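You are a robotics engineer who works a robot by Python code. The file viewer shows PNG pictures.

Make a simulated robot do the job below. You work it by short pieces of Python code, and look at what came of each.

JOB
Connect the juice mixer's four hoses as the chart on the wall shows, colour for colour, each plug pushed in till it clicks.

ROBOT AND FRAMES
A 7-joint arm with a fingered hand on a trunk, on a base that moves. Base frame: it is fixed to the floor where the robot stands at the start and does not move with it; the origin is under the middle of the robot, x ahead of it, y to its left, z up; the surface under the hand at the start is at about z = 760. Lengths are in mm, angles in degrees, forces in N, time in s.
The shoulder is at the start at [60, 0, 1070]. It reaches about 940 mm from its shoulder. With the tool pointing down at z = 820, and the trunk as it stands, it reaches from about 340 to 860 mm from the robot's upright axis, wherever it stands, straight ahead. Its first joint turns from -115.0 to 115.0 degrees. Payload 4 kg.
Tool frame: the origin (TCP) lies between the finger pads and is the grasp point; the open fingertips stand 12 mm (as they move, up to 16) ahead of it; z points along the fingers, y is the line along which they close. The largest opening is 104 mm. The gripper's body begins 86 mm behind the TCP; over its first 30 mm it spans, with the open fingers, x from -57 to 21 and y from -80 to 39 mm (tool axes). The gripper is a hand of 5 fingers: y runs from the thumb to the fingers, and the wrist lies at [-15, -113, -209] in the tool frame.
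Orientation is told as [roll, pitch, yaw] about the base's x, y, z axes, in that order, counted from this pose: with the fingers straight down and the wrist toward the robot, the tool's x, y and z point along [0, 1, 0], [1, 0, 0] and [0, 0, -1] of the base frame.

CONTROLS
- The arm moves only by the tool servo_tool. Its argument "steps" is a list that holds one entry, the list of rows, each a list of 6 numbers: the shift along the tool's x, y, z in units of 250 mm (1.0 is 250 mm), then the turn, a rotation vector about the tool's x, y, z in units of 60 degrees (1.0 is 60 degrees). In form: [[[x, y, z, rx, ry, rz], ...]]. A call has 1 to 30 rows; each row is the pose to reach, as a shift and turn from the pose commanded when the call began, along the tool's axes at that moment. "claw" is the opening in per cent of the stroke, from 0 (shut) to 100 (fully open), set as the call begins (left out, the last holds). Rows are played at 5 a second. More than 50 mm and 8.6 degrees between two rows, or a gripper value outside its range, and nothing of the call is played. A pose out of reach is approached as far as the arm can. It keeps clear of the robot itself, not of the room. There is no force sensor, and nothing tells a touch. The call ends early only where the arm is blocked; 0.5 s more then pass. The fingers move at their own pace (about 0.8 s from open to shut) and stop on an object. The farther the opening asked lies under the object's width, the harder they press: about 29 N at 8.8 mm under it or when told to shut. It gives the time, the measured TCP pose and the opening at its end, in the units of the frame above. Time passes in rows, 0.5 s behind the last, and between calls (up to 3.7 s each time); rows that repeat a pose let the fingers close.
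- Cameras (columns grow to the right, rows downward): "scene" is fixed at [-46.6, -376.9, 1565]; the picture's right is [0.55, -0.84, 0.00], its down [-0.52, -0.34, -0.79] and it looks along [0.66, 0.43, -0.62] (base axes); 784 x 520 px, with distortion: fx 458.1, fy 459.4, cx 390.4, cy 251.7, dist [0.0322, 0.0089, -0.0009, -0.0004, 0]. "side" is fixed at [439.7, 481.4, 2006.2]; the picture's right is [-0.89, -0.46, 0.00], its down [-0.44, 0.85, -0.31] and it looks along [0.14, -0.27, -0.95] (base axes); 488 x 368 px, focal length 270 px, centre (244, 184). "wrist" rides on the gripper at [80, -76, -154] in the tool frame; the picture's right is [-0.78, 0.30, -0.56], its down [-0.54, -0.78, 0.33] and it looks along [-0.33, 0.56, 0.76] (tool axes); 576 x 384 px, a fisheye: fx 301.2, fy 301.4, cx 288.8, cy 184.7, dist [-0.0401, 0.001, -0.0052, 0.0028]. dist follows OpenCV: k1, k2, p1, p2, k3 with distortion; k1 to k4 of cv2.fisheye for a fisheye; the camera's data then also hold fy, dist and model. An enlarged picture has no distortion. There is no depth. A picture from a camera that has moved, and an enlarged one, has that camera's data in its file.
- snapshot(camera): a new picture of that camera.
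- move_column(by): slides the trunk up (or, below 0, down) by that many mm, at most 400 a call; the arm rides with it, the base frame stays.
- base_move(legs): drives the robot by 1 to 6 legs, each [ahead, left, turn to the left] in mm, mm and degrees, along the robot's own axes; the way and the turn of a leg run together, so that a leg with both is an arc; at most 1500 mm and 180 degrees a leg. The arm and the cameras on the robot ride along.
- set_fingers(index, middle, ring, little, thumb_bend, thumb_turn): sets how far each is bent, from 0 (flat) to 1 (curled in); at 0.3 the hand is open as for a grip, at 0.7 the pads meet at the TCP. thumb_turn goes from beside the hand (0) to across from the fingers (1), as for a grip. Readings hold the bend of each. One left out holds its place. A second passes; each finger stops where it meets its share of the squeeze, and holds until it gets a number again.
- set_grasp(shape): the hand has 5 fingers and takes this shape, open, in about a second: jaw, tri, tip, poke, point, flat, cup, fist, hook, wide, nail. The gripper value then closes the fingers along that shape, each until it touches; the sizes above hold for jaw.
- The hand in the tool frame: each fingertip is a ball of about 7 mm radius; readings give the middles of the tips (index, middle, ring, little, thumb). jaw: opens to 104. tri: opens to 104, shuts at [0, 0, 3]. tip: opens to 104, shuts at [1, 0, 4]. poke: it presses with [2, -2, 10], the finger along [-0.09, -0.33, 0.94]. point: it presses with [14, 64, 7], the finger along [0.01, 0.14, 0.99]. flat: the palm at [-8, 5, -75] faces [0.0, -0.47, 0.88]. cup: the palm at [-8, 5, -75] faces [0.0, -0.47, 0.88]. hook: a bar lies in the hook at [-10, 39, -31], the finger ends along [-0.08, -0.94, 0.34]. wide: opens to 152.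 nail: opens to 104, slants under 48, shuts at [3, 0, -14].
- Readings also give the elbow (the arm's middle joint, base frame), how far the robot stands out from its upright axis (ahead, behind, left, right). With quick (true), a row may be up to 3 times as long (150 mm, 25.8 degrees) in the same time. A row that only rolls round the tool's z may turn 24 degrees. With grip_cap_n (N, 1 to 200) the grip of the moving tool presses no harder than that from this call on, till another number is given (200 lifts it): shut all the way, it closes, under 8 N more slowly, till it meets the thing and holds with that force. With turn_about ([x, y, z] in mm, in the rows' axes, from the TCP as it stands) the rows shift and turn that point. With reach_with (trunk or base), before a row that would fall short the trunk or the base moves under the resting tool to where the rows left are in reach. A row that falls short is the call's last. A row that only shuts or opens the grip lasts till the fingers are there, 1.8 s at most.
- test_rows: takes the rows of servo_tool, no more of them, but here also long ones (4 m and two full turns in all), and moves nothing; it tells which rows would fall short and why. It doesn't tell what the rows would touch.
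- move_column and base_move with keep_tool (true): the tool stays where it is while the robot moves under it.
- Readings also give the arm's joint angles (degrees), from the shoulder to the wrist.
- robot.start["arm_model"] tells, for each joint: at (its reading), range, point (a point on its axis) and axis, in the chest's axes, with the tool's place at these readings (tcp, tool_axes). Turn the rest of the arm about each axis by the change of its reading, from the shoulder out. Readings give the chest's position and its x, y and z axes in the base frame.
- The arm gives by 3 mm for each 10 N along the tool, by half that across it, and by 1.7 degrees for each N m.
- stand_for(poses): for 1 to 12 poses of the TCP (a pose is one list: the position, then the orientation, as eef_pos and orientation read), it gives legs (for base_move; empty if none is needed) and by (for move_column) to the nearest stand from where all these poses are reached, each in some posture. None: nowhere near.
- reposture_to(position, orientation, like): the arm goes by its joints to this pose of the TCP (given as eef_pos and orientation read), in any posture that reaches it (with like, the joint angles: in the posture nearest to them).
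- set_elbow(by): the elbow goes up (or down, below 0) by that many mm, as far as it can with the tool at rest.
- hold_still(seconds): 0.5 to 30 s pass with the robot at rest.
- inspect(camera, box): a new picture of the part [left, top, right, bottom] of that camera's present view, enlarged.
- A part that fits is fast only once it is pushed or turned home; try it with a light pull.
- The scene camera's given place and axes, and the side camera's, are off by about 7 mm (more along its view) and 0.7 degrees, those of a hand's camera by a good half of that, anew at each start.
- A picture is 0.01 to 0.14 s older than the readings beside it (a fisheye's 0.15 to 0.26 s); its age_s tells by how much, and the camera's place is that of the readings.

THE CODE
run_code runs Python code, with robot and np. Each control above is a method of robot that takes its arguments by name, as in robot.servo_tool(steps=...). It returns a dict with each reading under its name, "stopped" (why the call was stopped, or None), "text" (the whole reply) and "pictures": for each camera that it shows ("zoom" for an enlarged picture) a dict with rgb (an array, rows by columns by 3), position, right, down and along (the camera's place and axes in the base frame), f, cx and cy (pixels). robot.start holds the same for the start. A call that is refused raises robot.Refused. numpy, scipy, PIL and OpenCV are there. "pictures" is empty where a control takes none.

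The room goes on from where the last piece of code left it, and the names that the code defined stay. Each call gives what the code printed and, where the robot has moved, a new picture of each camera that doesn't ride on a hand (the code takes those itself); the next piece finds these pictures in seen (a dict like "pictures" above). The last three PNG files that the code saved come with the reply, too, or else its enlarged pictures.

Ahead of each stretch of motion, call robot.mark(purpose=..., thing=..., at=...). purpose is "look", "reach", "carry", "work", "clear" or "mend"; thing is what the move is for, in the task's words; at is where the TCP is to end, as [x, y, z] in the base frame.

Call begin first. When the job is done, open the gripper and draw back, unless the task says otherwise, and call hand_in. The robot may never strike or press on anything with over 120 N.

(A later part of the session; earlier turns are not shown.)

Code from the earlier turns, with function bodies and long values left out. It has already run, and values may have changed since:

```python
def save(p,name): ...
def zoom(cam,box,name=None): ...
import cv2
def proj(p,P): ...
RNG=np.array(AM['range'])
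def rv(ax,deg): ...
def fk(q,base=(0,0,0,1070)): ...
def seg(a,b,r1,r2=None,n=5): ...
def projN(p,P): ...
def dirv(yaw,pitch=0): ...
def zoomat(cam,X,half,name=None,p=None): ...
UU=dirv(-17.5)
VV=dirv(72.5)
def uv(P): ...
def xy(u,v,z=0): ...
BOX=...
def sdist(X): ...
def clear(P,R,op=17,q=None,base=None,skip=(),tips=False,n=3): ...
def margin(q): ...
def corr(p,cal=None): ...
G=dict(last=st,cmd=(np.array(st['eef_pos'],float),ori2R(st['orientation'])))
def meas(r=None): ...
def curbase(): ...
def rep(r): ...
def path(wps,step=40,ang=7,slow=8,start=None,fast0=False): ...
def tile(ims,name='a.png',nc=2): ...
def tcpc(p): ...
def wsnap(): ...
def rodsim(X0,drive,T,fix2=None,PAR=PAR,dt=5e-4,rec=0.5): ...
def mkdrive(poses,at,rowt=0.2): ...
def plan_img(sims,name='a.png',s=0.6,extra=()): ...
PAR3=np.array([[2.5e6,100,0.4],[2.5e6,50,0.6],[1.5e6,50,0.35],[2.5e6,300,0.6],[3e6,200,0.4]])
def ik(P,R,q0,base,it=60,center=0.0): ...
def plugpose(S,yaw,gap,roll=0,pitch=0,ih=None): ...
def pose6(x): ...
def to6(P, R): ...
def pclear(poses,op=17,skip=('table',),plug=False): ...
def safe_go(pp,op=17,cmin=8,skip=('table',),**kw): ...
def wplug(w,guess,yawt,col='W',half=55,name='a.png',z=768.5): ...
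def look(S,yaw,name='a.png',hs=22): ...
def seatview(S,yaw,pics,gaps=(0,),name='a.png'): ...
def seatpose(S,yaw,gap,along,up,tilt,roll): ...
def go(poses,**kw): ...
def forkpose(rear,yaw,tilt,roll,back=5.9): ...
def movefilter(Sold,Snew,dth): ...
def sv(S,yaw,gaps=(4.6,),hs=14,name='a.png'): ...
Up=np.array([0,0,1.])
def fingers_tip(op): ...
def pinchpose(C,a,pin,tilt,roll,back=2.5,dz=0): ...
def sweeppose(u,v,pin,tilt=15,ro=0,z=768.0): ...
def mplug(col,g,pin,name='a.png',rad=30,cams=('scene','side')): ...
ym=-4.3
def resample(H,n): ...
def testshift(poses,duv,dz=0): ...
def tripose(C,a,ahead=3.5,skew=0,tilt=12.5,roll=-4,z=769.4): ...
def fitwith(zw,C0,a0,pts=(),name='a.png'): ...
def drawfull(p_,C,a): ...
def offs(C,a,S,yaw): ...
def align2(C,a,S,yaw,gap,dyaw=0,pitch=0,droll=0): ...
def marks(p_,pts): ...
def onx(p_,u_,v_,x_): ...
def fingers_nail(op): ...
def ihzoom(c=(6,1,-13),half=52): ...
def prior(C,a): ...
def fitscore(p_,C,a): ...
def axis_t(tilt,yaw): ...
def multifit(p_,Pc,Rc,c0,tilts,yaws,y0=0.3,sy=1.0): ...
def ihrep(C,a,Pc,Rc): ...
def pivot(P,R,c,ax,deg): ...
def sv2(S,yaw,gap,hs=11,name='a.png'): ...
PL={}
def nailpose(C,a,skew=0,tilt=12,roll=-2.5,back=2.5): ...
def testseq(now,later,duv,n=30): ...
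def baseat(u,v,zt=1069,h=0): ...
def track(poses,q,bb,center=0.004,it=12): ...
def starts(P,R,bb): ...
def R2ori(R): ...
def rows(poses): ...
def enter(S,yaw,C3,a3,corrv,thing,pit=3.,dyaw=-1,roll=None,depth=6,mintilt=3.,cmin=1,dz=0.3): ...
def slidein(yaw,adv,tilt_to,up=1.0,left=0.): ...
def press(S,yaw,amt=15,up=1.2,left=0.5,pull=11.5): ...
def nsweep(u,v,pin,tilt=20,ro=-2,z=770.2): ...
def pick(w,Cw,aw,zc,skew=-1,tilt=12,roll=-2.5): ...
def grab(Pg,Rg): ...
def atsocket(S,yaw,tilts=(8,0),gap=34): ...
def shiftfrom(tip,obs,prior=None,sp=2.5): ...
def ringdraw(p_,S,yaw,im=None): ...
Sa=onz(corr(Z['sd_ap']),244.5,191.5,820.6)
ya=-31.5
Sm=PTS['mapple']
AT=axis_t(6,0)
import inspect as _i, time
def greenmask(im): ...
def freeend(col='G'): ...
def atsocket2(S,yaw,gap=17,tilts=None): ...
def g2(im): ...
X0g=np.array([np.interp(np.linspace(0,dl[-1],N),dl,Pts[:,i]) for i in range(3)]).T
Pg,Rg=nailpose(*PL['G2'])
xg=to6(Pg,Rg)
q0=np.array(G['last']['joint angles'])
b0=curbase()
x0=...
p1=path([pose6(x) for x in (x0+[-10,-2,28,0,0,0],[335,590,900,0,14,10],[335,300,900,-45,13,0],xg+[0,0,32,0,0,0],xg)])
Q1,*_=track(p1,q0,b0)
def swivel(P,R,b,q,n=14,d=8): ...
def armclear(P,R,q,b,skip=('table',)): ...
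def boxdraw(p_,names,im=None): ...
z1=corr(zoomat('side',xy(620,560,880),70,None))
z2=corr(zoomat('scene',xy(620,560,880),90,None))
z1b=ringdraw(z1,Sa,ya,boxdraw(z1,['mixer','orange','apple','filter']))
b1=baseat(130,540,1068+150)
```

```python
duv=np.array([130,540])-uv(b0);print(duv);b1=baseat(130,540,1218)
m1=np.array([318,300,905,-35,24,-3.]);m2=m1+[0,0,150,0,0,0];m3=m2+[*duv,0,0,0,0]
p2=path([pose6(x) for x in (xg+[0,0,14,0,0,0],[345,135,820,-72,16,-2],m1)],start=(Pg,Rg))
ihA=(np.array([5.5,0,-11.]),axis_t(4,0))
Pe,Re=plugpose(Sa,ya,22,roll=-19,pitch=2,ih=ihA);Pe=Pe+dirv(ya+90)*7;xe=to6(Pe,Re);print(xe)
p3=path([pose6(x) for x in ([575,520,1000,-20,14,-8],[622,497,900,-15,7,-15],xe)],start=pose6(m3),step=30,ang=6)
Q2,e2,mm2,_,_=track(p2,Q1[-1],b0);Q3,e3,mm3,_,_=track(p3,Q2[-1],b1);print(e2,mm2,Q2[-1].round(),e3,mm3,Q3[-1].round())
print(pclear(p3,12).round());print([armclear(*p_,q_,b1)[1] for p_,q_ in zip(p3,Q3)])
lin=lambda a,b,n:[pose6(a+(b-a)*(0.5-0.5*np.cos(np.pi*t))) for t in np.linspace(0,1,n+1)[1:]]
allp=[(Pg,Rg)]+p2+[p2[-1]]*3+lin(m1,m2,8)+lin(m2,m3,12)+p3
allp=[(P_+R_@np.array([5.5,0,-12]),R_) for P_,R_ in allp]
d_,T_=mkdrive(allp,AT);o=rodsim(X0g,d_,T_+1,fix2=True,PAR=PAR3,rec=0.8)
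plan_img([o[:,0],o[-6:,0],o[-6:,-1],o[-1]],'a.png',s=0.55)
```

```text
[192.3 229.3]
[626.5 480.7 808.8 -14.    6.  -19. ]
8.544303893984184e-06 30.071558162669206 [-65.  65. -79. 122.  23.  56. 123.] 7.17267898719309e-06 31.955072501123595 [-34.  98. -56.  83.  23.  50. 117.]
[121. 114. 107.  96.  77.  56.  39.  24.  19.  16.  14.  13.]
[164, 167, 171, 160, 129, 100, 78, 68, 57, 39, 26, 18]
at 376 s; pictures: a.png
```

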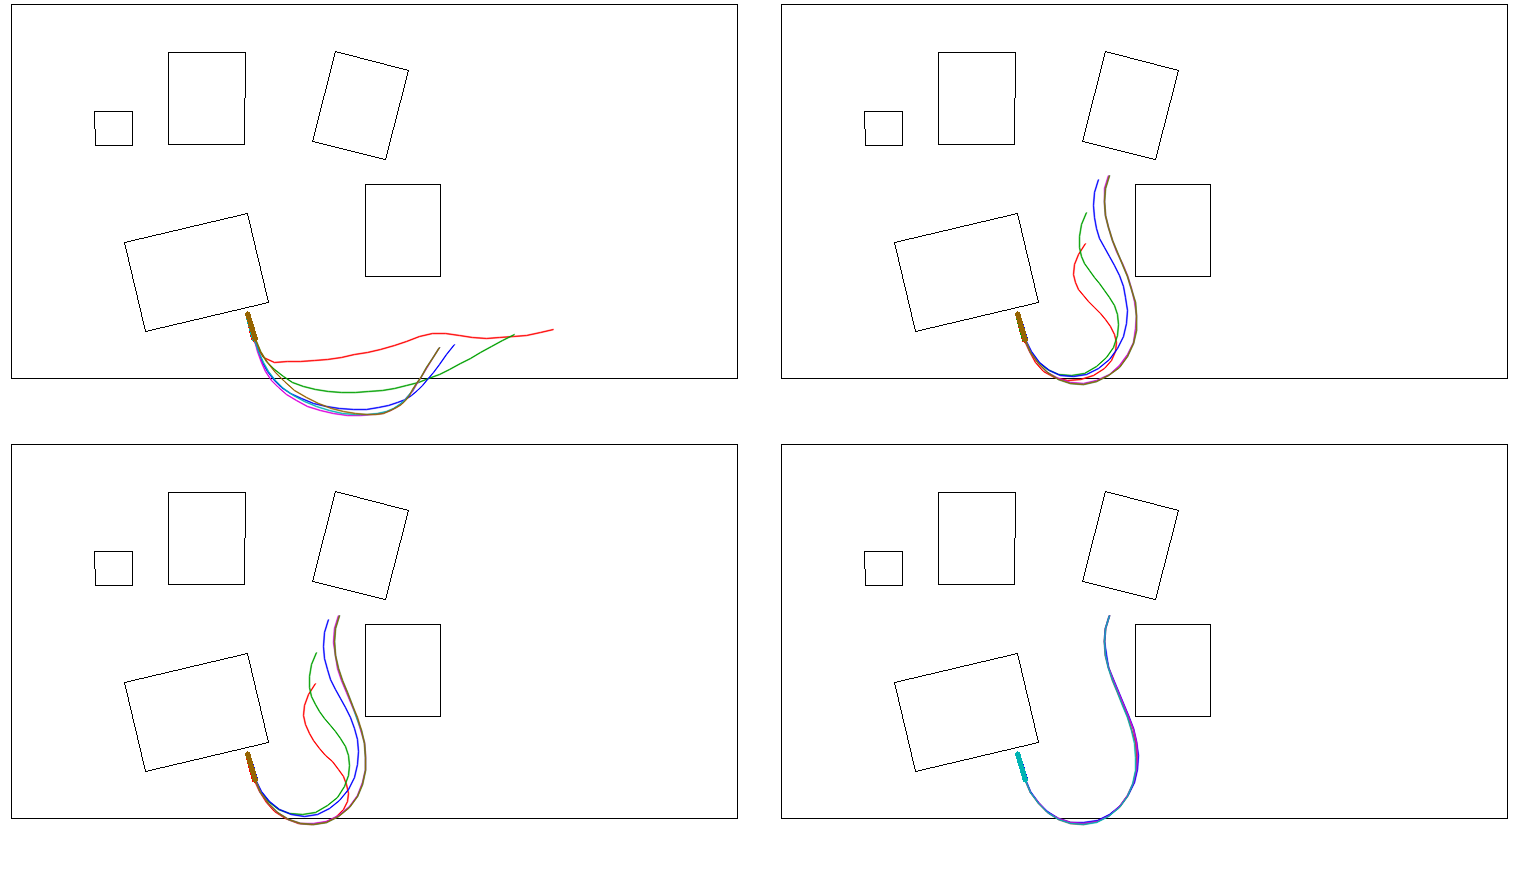

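```python
P0_,R0_=G['cmd'];A=dirv(ym);Lf=dirv(ym+90)
robot.mark(purpose='clear',thing='green hose plug at the mixer',at=[float(x) for x in xy(335,590,900)])
go([(P0_+A*2.5+Lf*0.8,R0_)]*2,claw=28)
x0=to6(*G['cmd'])
p1=path([pose6(x) for x in (x0+[-10,-6,28,0,0,0],[340,580,890,0,14,10],[338,300,880,-45,13,0],xg+[0,0,31,0,0,0])])
print(pclear(p1,28).round())
robot.mark(purpose='reach',thing='green hose, free plug',at=[float(x) for x in Pg])
if safe_go(p1,op=28,cmin=8,claw=27):
    z1=corr(zoomat('scene',Sm-A*15,12,None));z2=corr(zoomat('side',Sm-A*15,9,None))
    tile([drawfull(z1,Sm-A*13.55,A),drawfull(z2,Sm-A*13.55,A)],'b.png')
    w=wsnap();Cw,aw=wplug(w,PL['G2'][0],281,'G');print('cam-meas',tcpc(w)[0]-meas()[0],'meas-cmd',meas()[0]-G['cmd'][0],G['last']['fingertips'])
```

```text
t 377.4 pos [555.2, 510.2, 810.4] ori [13.4, 17.9, -97.3] w 30.7 q [-67.5, 61.8, -53.2, 94.3, 31.9, 47.7, 112.9] base [33.6, 315.1, -0.3] 1066.9 stopped None
[ 15.  28.  42.  54.  66.  85. 111.  93.  84.  77.  69.  63.  63.  52.
  55.  68.  82.  91.]
 18 rows; end q [ -5.  79. -64.  89.  35.  73. 127.] err 0 margin 34 jump 8 ('mixer', 15, 0)
t 381.7 pos [368.6, -13.5, 788.0] ori [12.0, -2.5, 173.1] w 27.0 q [-4.0, 78.2, -63.1, 88.9, 33.1, 72.8, 128.4] base [33.7, 315.1, -0.3] 1068.7 stopped None
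plug [347.3  93.5] 768.3 pin -78.8 tool [-1.3  8.  20.1]
cam-meas [-0.1 -0.  -0.1] meas-cmd [5.  0.1 1.2] [[2.6, 20.8, -13.5], [-8.4, -3.9, -47.0], [-24.8, -6.6, -53.9], [-35.5, -7.5, -61.6], [1.8, -21.8, -14.0]]
at 382 s; pictures: scene, side, b.png, a.png
```

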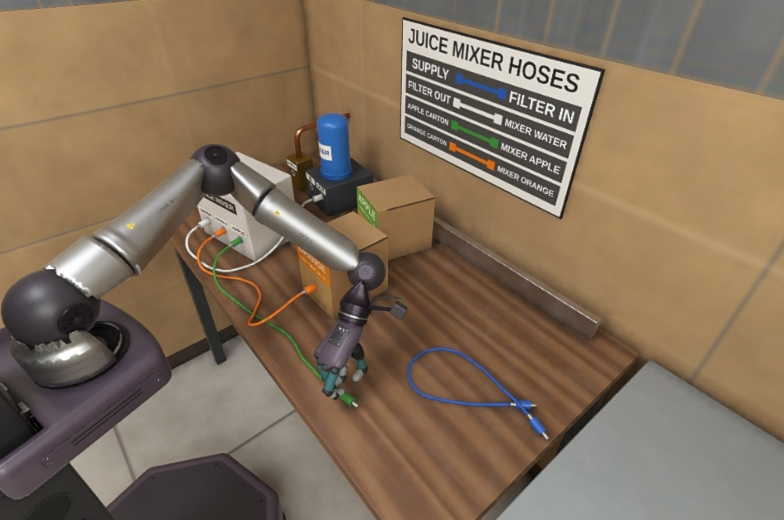

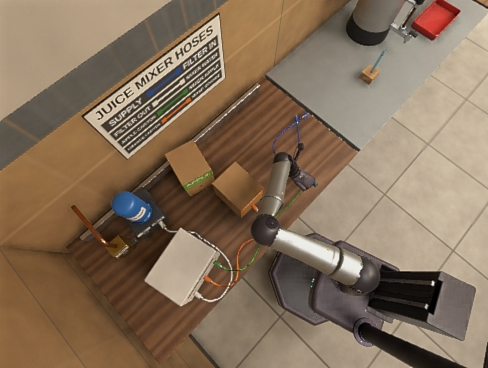

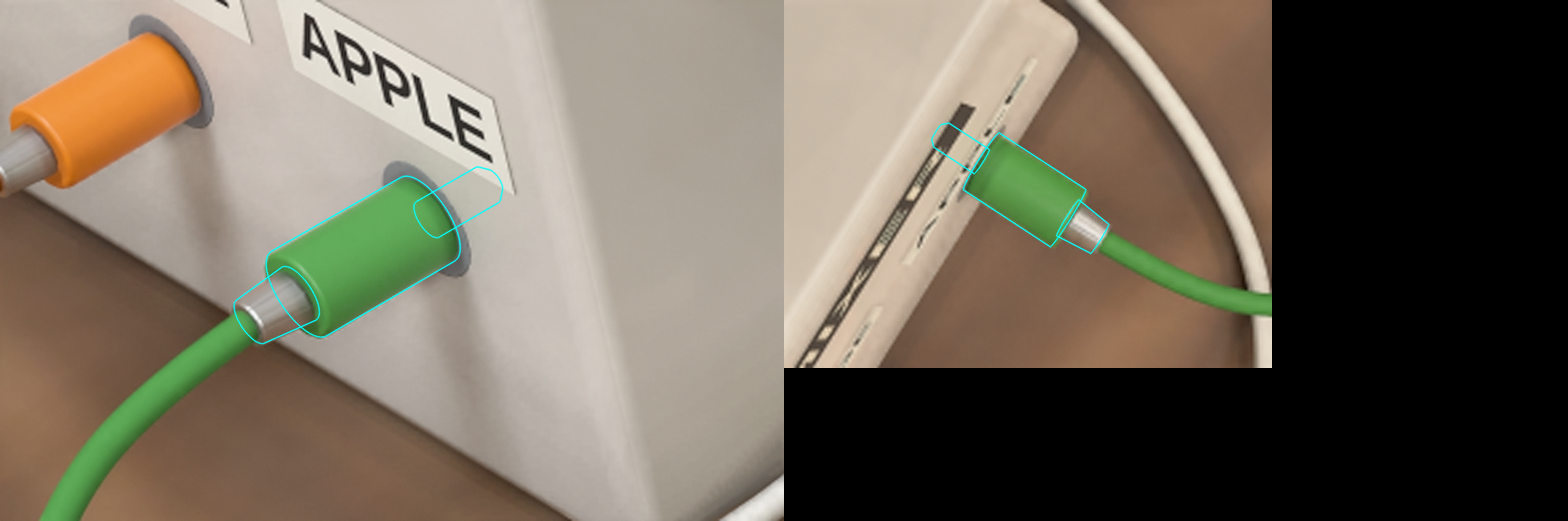

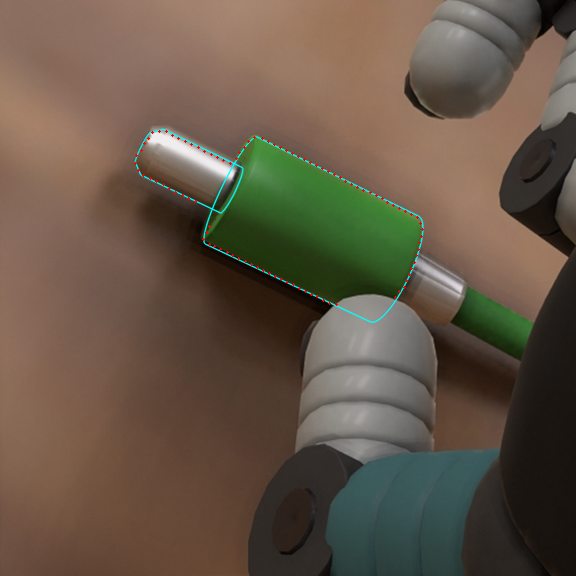

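```python
Pg,Rg=pick(w,Cw,aw,754.6);print(to6(Pg,Rg))
robot.mark(purpose='reach',thing='green hose, free plug',at=[float(x) for x in Pg])
ok=grab(Pg,Rg);print(ok)
w=wsnap();Pc,Rc=tcpc(w);C3,a3=multifit(G['za'],Pc,Rc,(5.5,0,-12),(12,),(0,));ihrep(C3,a3,Pc,Rc);save(drawfull(G['za'],C3,a3),'a.png')
```

```text
[343.2  93.7 754.6 -79.8  12.   -2.5]
t 383.1 pos [358.5, -14.2, 755.4] ori [12.0, -2.6, 172.6] w 27.0 q [-2.8, 81.2, -60.7, 88.9, 35.0, 69.8, 129.3] base [33.7, 315.1, -0.3] 1068.7 stopped None
down [346.2  94.3 755.4 -79.9  12.   -2.6]
t 385.0 pos [358.4, -14.2, 755.2] ori [11.9, -2.6, 172.6] w 10.3 q [-2.7, 81.2, -60.7, 88.9, 35.0, 69.8, 129.3] base [33.7, 315.1, -0.3] 1068.7 stopped None
shut [346.1  94.2 755.2 -79.9  11.9  -2.6] [[3.4, 12.1, -13.0], [2.5, -14.5, -15.8]]
True
scores [np.int64(68)]
tool c [  3.8   0.1 -14.5] tilt 8.2 yaw -3.4 tip [ 31.2  -1.5 -10.5]
at 385 s; pictures: scene, side, a.png
```

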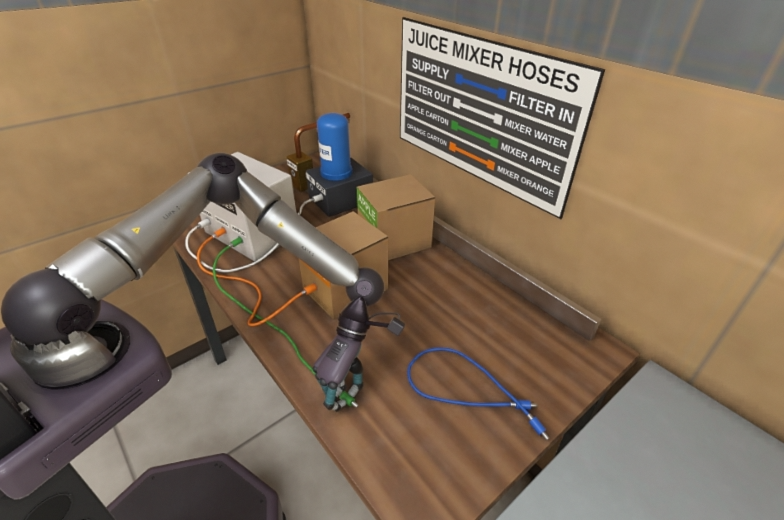

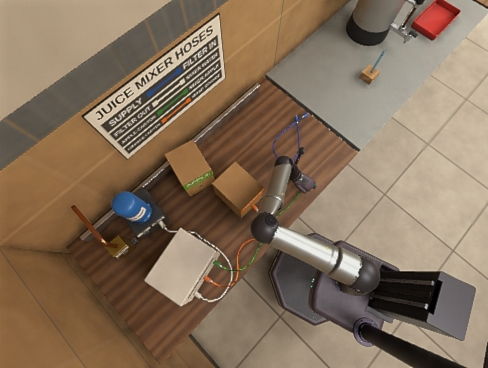

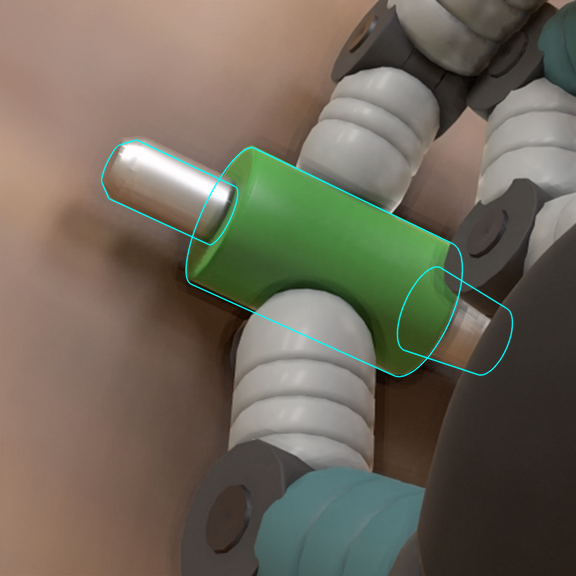

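```python
xg=to6(Pg,Rg);m1=np.array([375,245,930,-38,24,-3.])
p2=path([pose6(x) for x in (xg+[0,0,14,0,0,0],[356,120,830,-72,16,-2],m1)],step=30,ang=6,slow=12);print(pclear(p2,12,plug=True).round())
robot.mark(purpose='carry',thing='green hose, free plug',at=[float(x) for x in Pe])
if safe_go(p2,op=12,cmin=15) and 7<G['last']['gripper_width']<14:
    rep(robot.move_column(by=150));G['cmd']=meas()
    print(to6(*meas()))
    zb=ihzoom();w=wsnap();Pc,Rc=tcpc(w);C3,a3=multifit(zb,Pc,Rc,(5.5,0,-12),(8,-4),(0,));ihrep(C3,a3,Pc,Rc);save(drawfull(zb,C3,a3),'a.png');print(G['last']['fingertips'])
```

```text
[88. 83. 76. 69. 67. 69. 75. 65. 58. 59. 57.]
 11 rows; end q [-49.  64. -79. 113.  20.  56. 118.] err 0 margin 39 jump 6 ('orange', 53, 0)
t 387.9 pos [432.4, 120.9, 931.6] ori [24.1, -2.9, -145.7] w 9.8 q [-48.9, 63.5, -78.9, 112.4, 19.6, 56.4, 119.1] base [33.7, 315.1, -0.3] 1069.5 stopped None
t 390.4 pos [432.9, 122.6, 1080.1] ori [24.2, -2.9, -145.8] w 9.8 q [-49.2, 63.5, -79.6, 112.3, 19.6, 56.9, 118.8] base [33.7, 315.1, -0.3] 1214.9 stopped None
[ 376.   247.1 1080.1  -38.3   24.2   -2.9]
scores [np.int64(78), np.int64(75)]
tool c [  4.4  -0.4 -14.4] tilt 4.8 yaw -0.6 tip [ 32.   -0.7 -12.1]
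[[3.1, 11.1, -12.8], [-8.0, -2.6, -59.2], [-25.1, -4.2, -65.8], [-36.5, -5.6, -70.5], [3.2, -14.2, -15.0]]
at 391 s; pictures: scene, side, a.png
```

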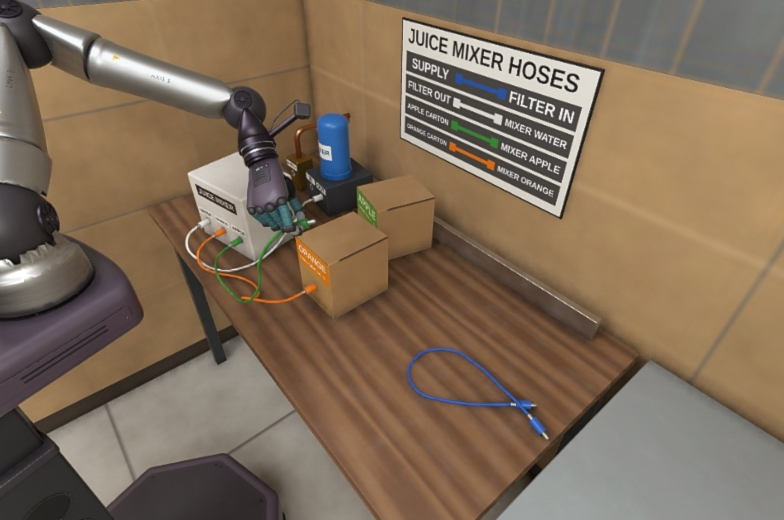

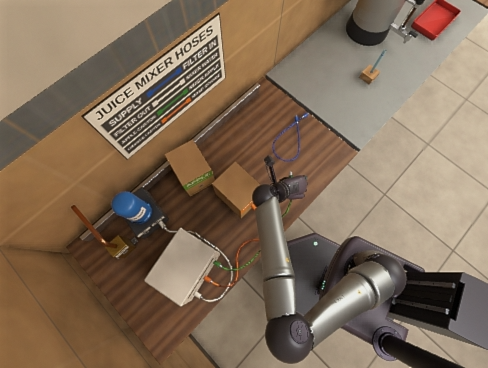

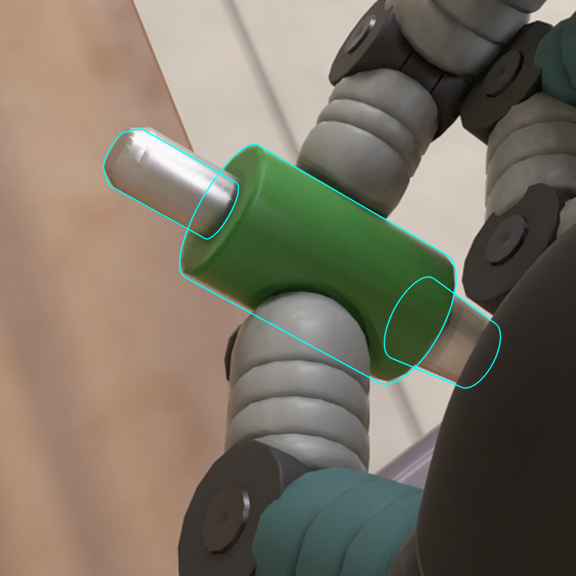

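```python
z1=corr(zoom('scene',[170,200,330,320]));z2=corr(zoom('side',[200,190,310,310]))
tile([z1['rgb'],cv2.resize(z2['rgb'],None,fx=1.6,fy=1.6)],'a.png')
```

```text
at 391 s; pictures: a.png
```

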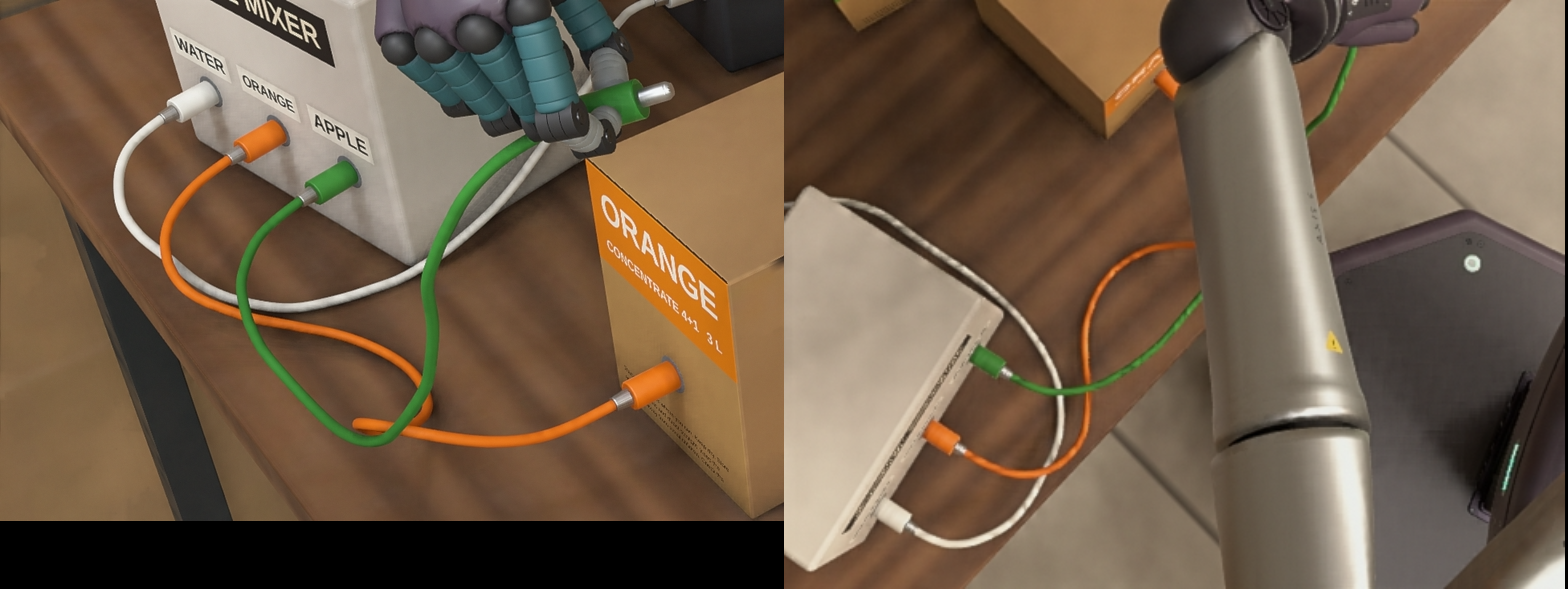

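```python
def basemove2(legs):
    h=curbase()[2];L=[]
    for duv in legs:
        d=rv([0,0,1],-h)@(UU*duv[0]+VV*duv[1]);L.append([float(d[0]),float(d[1]),0.])
    r=rep(robot.base_move(legs=L));G['cmd']=meas();print('base uv',uv(curbase()),'hand',to6(*meas()));return r
basemove2([(20,255),(172,0)])
zb=ihzoom();w=wsnap();Pc,Rc=tcpc(w);C3,a3=multifit(zb,Pc,Rc,(4.5,0,-14),(5,-4),(0,));ihrep(C3,a3,Pc,Rc);print(G['last']['fingertips'])
z3=corr(zoomat('wrist',Sa,40,None,w))
tile([drawfull(zb,C3,a3),ringdraw(z3,Sa,ya),boxdraw(w,['orange','apple','mixer'])],'a.png',3);print('cam-meas',Pc-meas()[0])
```

```text
t 394.2 pos [693.3, 310.2, 1080.2] ori [24.1, -2.9, -145.6] w 9.9 q [-49.1, 63.5, -79.6, 112.3, 19.6, 56.8, 118.7] base [293.5, 502.8, -0.0] 1214.7 stopped None
base uv [128.7 567.8] hand [ 567.9  504.3 1080.2  -38.1   24.1   -2.9]
scores [np.int64(78), np.int64(51)]
tool c [  4.3  -0.4 -14.3] tilt 4.0 yaw -2.4 tip [ 31.9  -1.5 -12.4]
[[2.7, 11.5, -13.7], [-8.0, -2.6, -59.2], [-25.1, -4.2, -65.8], [-36.5, -5.6, -70.5], [2.2, -13.4, -15.6]]
cam-meas [ 0.3 -1.1  0.9]
at 395 s; pictures: scene, side, a.png
```

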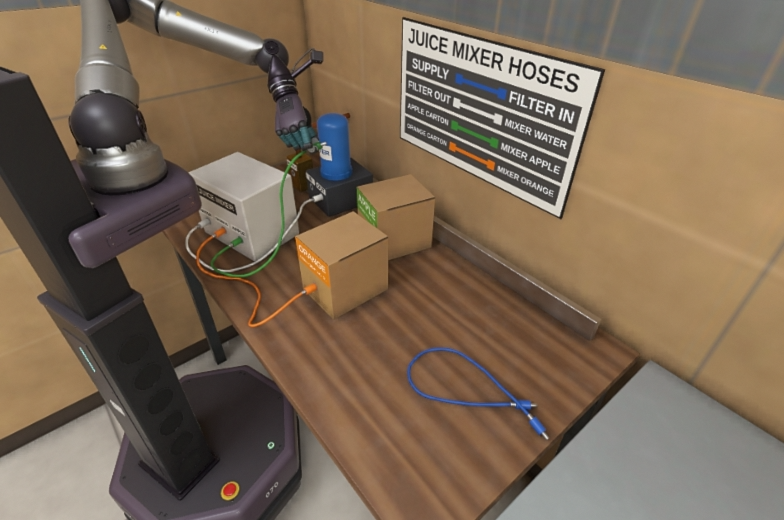

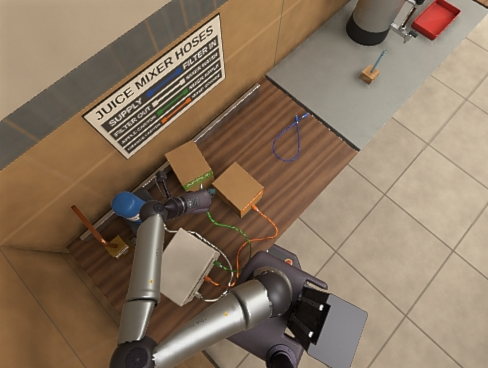

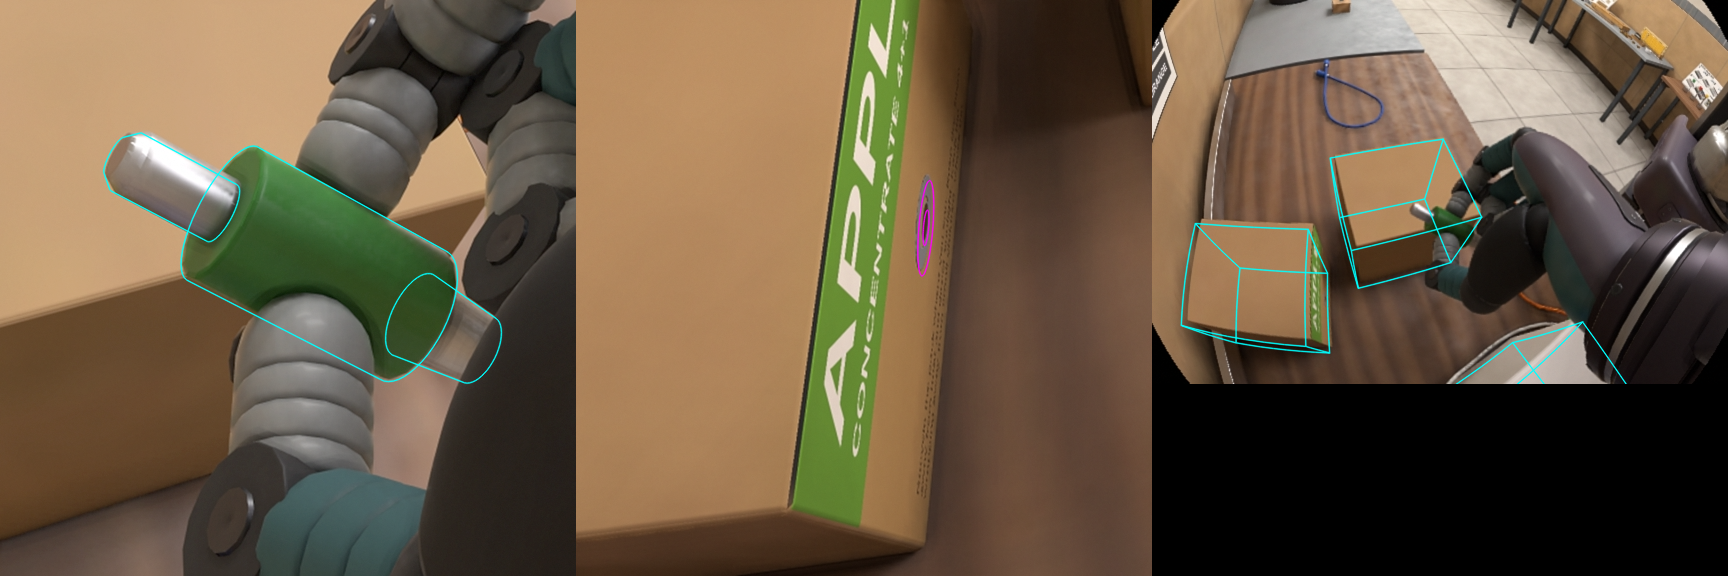

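```python
G['ih']=(np.array([4.3,-0.4,-14.3]),axis_t(4,-1.5));A=dirv(ya);Lf=dirv(ya+90)
Pe,Re=plugpose(Sa,ya,24,roll=-19,pitch=2.5);Pe=Pe+Lf*7;xe=to6(Pe,Re);print(xe)
p3=path([pose6(x) for x in ([595,512,1000,-24,16,-8],[622,499,900,-16,8,-15],xe)],step=28,ang=6)
b1=curbase();Q3,e3,mm3,_,_=track(p3,np.array(G['last']['joint angles']),b1);print(e3,mm3,Q3[-1].round())
c1=pclear(p3,12,plug=True);c2=[armclear(*p_,q_,b1)[1] for p_,q_ in zip(p3,Q3)];print(c1.round(),c2)
print(robot.test_rows(steps=[rows(p3)])['text'][:200])
if c1.min()>9 and min(c2)>9:
    go(p3[:-3]+[p3[-3]]) if 0 else go(p3)
    print(armclear(*meas(),np.array(G['last']['joint angles']),curbase()),clear(*meas(),12,tips=True))
    C3,a3=atsocket2(Sa,ya,24)
```

```text
[625.9 479.4 805.7 -15.6   7.  -18.9]
5.079970949099091e-06 40.37582898892025 [-31.  98. -55.  84.  22.  48. 117.]
[121. 112. 103.  89.  67.  47.  36.  31.  24.  20.  16.  13.  12.] [161, 162, 162, 151, 125, 101, 81, 69, 66, 51, 36, 25, 18]
every row is in reach
fingertips at the last pose, as now bent (base frame): [[739.0, 262.0, 823.0], [740.0, 294.0, 860.0], [726.0, 306.0, 864.0], [718.0, 315.0, 866.0], [751.0, 283.0, 816.0]]
t 398.1 pos [740.6, 267.9, 806.2] ori [6.9, -19.0, -123.0] w 9.9 q [-30.5, 97.7, -54.6, 84.6, 20.9, 47.0, 117.7] base [293.8, 502.8, -0.0] 1214.8 stopped None
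('mixer', 18) [('orange', 10), ('mixer', 28), ('apple', 41)]
scores [np.int64(70), np.int64(69), np.int64(69), np.int64(68), np.int64(49), np.int64(49)]
tool c [  4.3  -0.3 -14.1] tilt 3.4 yaw -1.5 tip [ 32.   -1.1 -12.5]
tip off (along,left,up) [-23.3, 6.1, 0.9] yaw err 1.2 pitch 2.9
cam-meas [ 0.5 -0.1  0.3] meas-cmd [-0.4 -1.1  0.5]
at 398 s; pictures: scene, side, a.png
```

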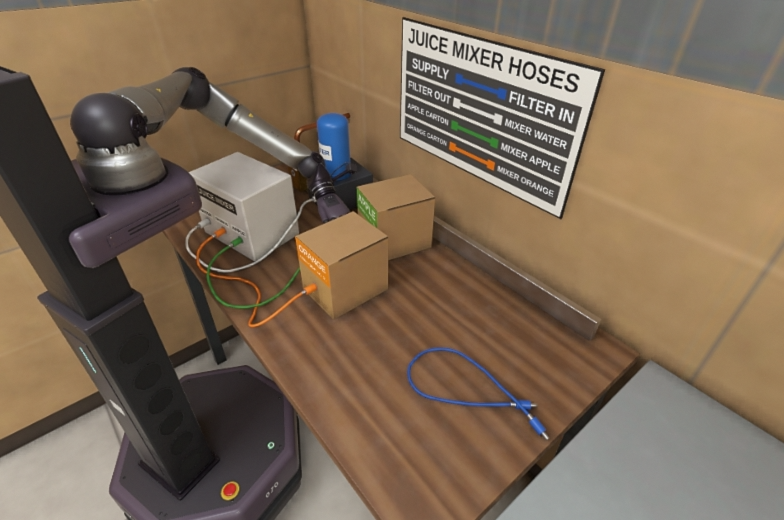

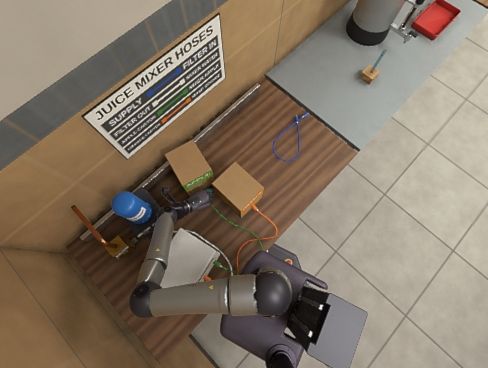

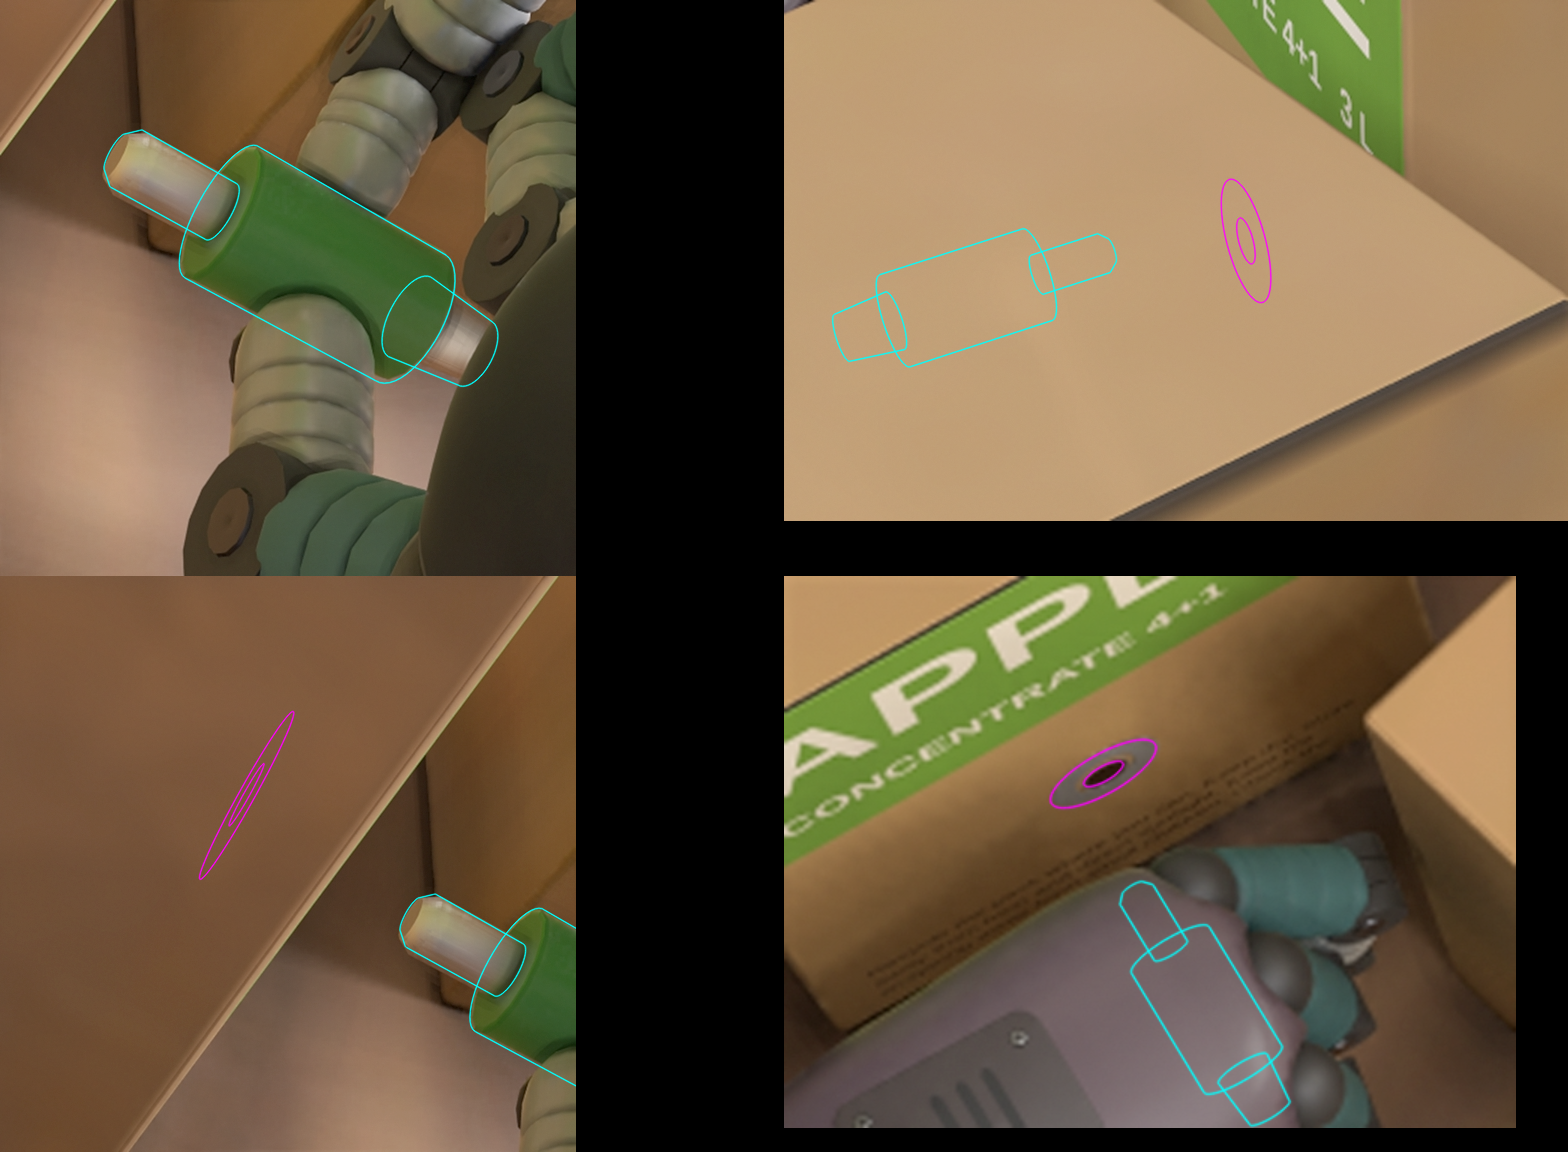

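```python
w=wsnap()
c_,R_,h_=BOX['apple'];FLb=c_+R_@(h_*[-1,1,0]);FLb[2]=760.3;FLt=FLb.copy();FLt[2]=931
c2_,R2_,h2_=BOX['orange'];BLb=c2_+R2_@(h2_*[1,1,0]);BLb[2]=760.3
za=corr(zoomat('wrist',FLb,35,None,w));zb_=corr(zoomat('wrist',BLb,35,None,w));zc_=corr(zoomat('side',FLb,9,None))
tile([boxdraw(w,['orange','apple']),boxdraw(za,['apple']),boxdraw(zb_,['orange']),boxdraw(z3,['apple']),boxdraw(zc_,['apple'])],'a.png',3)
for p_,X_ in ((za,FLb),(zb_,BLb),(z3,FLb),(zc_,FLb)):print([np.round(proj(p_,X_+d)-proj(p_,X_),1) for d in (A,Lf,Up)],proj(p_,X_))
```

```text
[array([-9.3, -3.3]), array([-4.7,  9.7]), array([ 2.5, -3.3])] [405.7 176.3]
[array([-7.2, -3.7]), array([-1.4,  6. ]), array([ 4. , -4.6])] [318.1 250.1]
[array([-4. ,  0.5]), array([-0.4,  4.5]), array([-0.5, -0.1])] [350.6 544.9]
[array([-1.6, -2.8]), array([-3. ,  1.7]), array([-0.6, -0.9])] [244.6 188.7]
at 398 s; pictures: a.png
```

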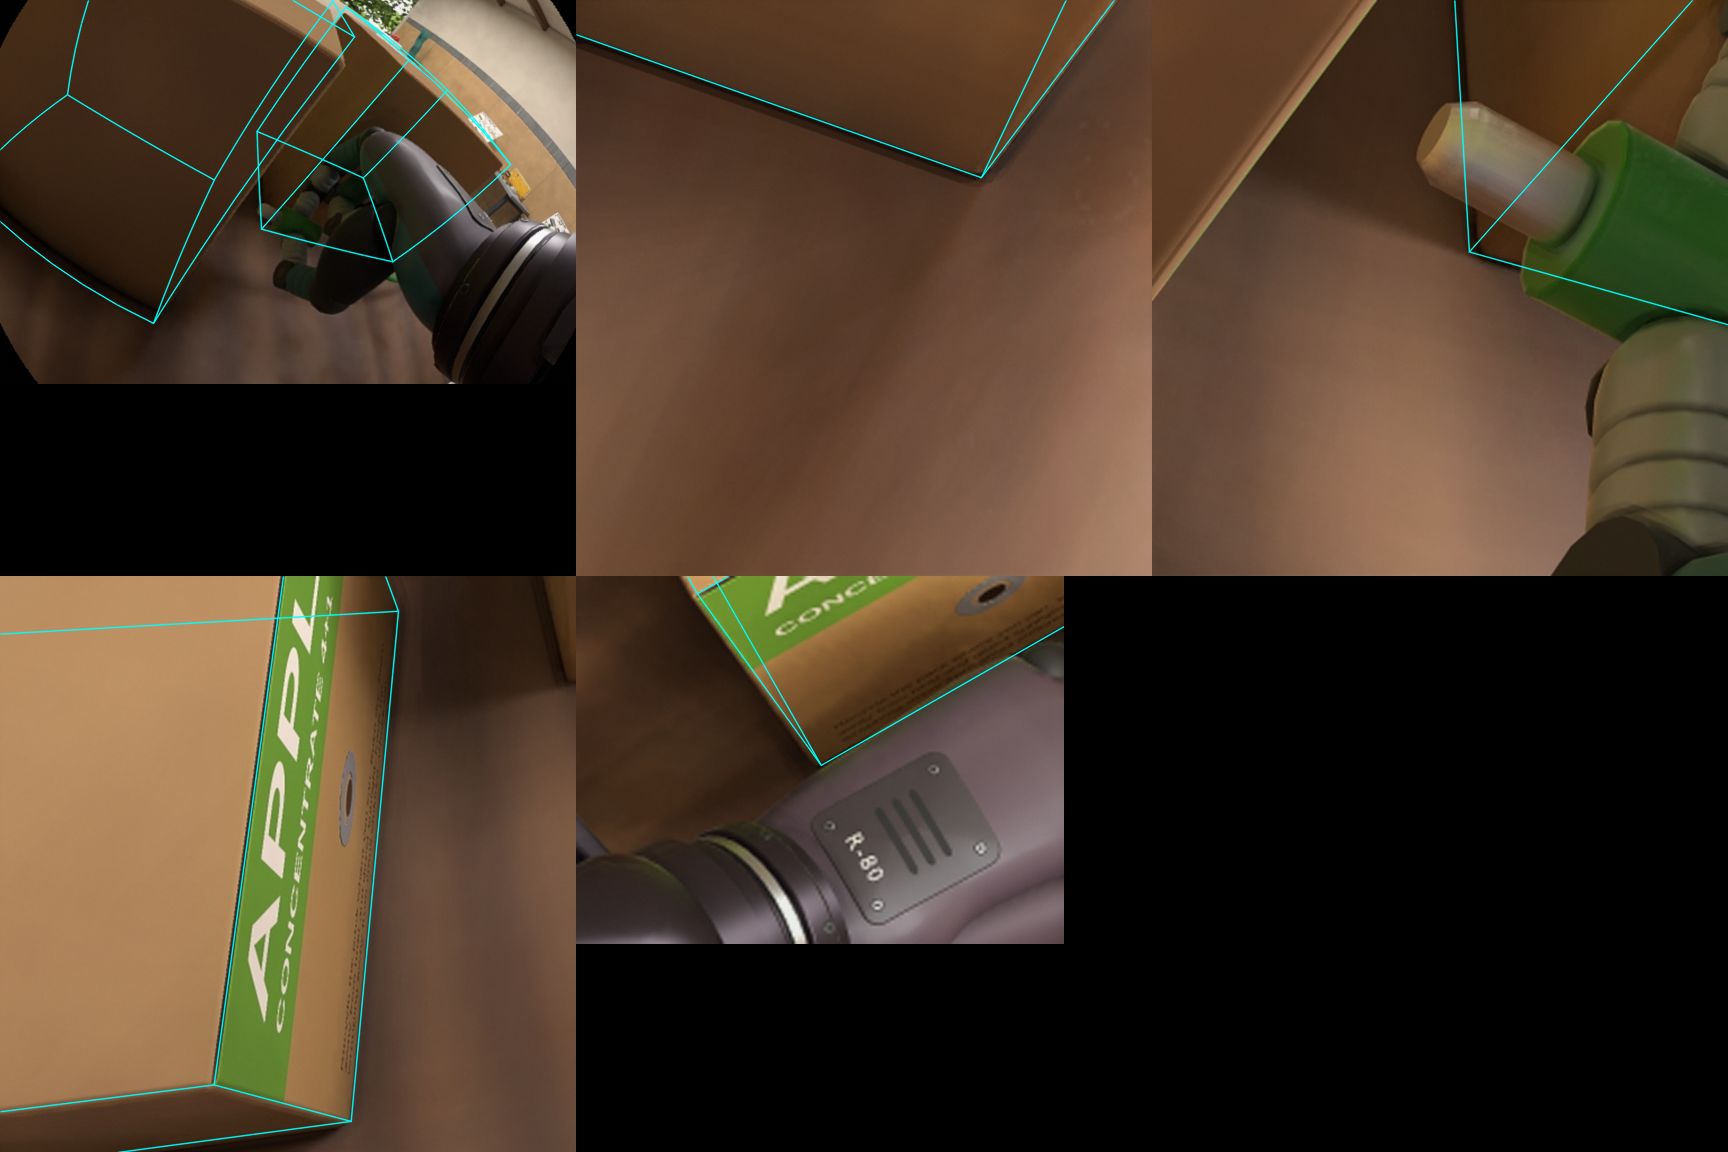

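```python
d0=meas()[0]-G['cmd'][0]
ok=enter(Sa,ya,C3,a3,np.zeros(3),'green hose plug into the apple carton',pit=2.5,dyaw=0,roll=-19,depth=6,mintilt=3.,dz=0.2)
print('defl change',np.round([(meas()[0]-G['cmd'][0]-d0)@d for d in (A,Lf,Up)],1))
ps_=sv2(Sa,ya,8.2)
```

```text
tool c [  4.4  -0.4 -14.2] tilt 3.3 yaw -1.6 tip [ 32.1  -1.2 -12.6]
tip off (along,left,up) [-23.2, 6.2, 1.0] yaw err 1.3 pitch 2.9
score 70 drift [0.1 0.1 0.1] [646.8 468.4 805.1 -16.7   6.6 -19. ] pitch 2.5 [('apple', 11)]
t 399.8 pos [762.0, 247.6, 805.7] ori [6.4, -19.1, -124.1] w 10.0 q [-25.7, 98.5, -56.1, 78.1, 20.1, 50.7, 117.2] base [293.7, 502.8, -0.0] 1214.8 stopped None
defl change [-0.2 -0.6  0.1]
cmd [652.7 467.  805.1 -16.7   6.6 -19. ] meas [652.3 465.3 805.7 -16.6   6.4 -19.1] cam [650.3 466.7 805.8 -16.7   6.4 -18.9]
defl along,left,up [ 0.  -1.7  0.6] [[2.7, 11.5, -13.7], [2.2, -13.4, -15.6]]
at 400 s; pictures: scene, side, a.png
```

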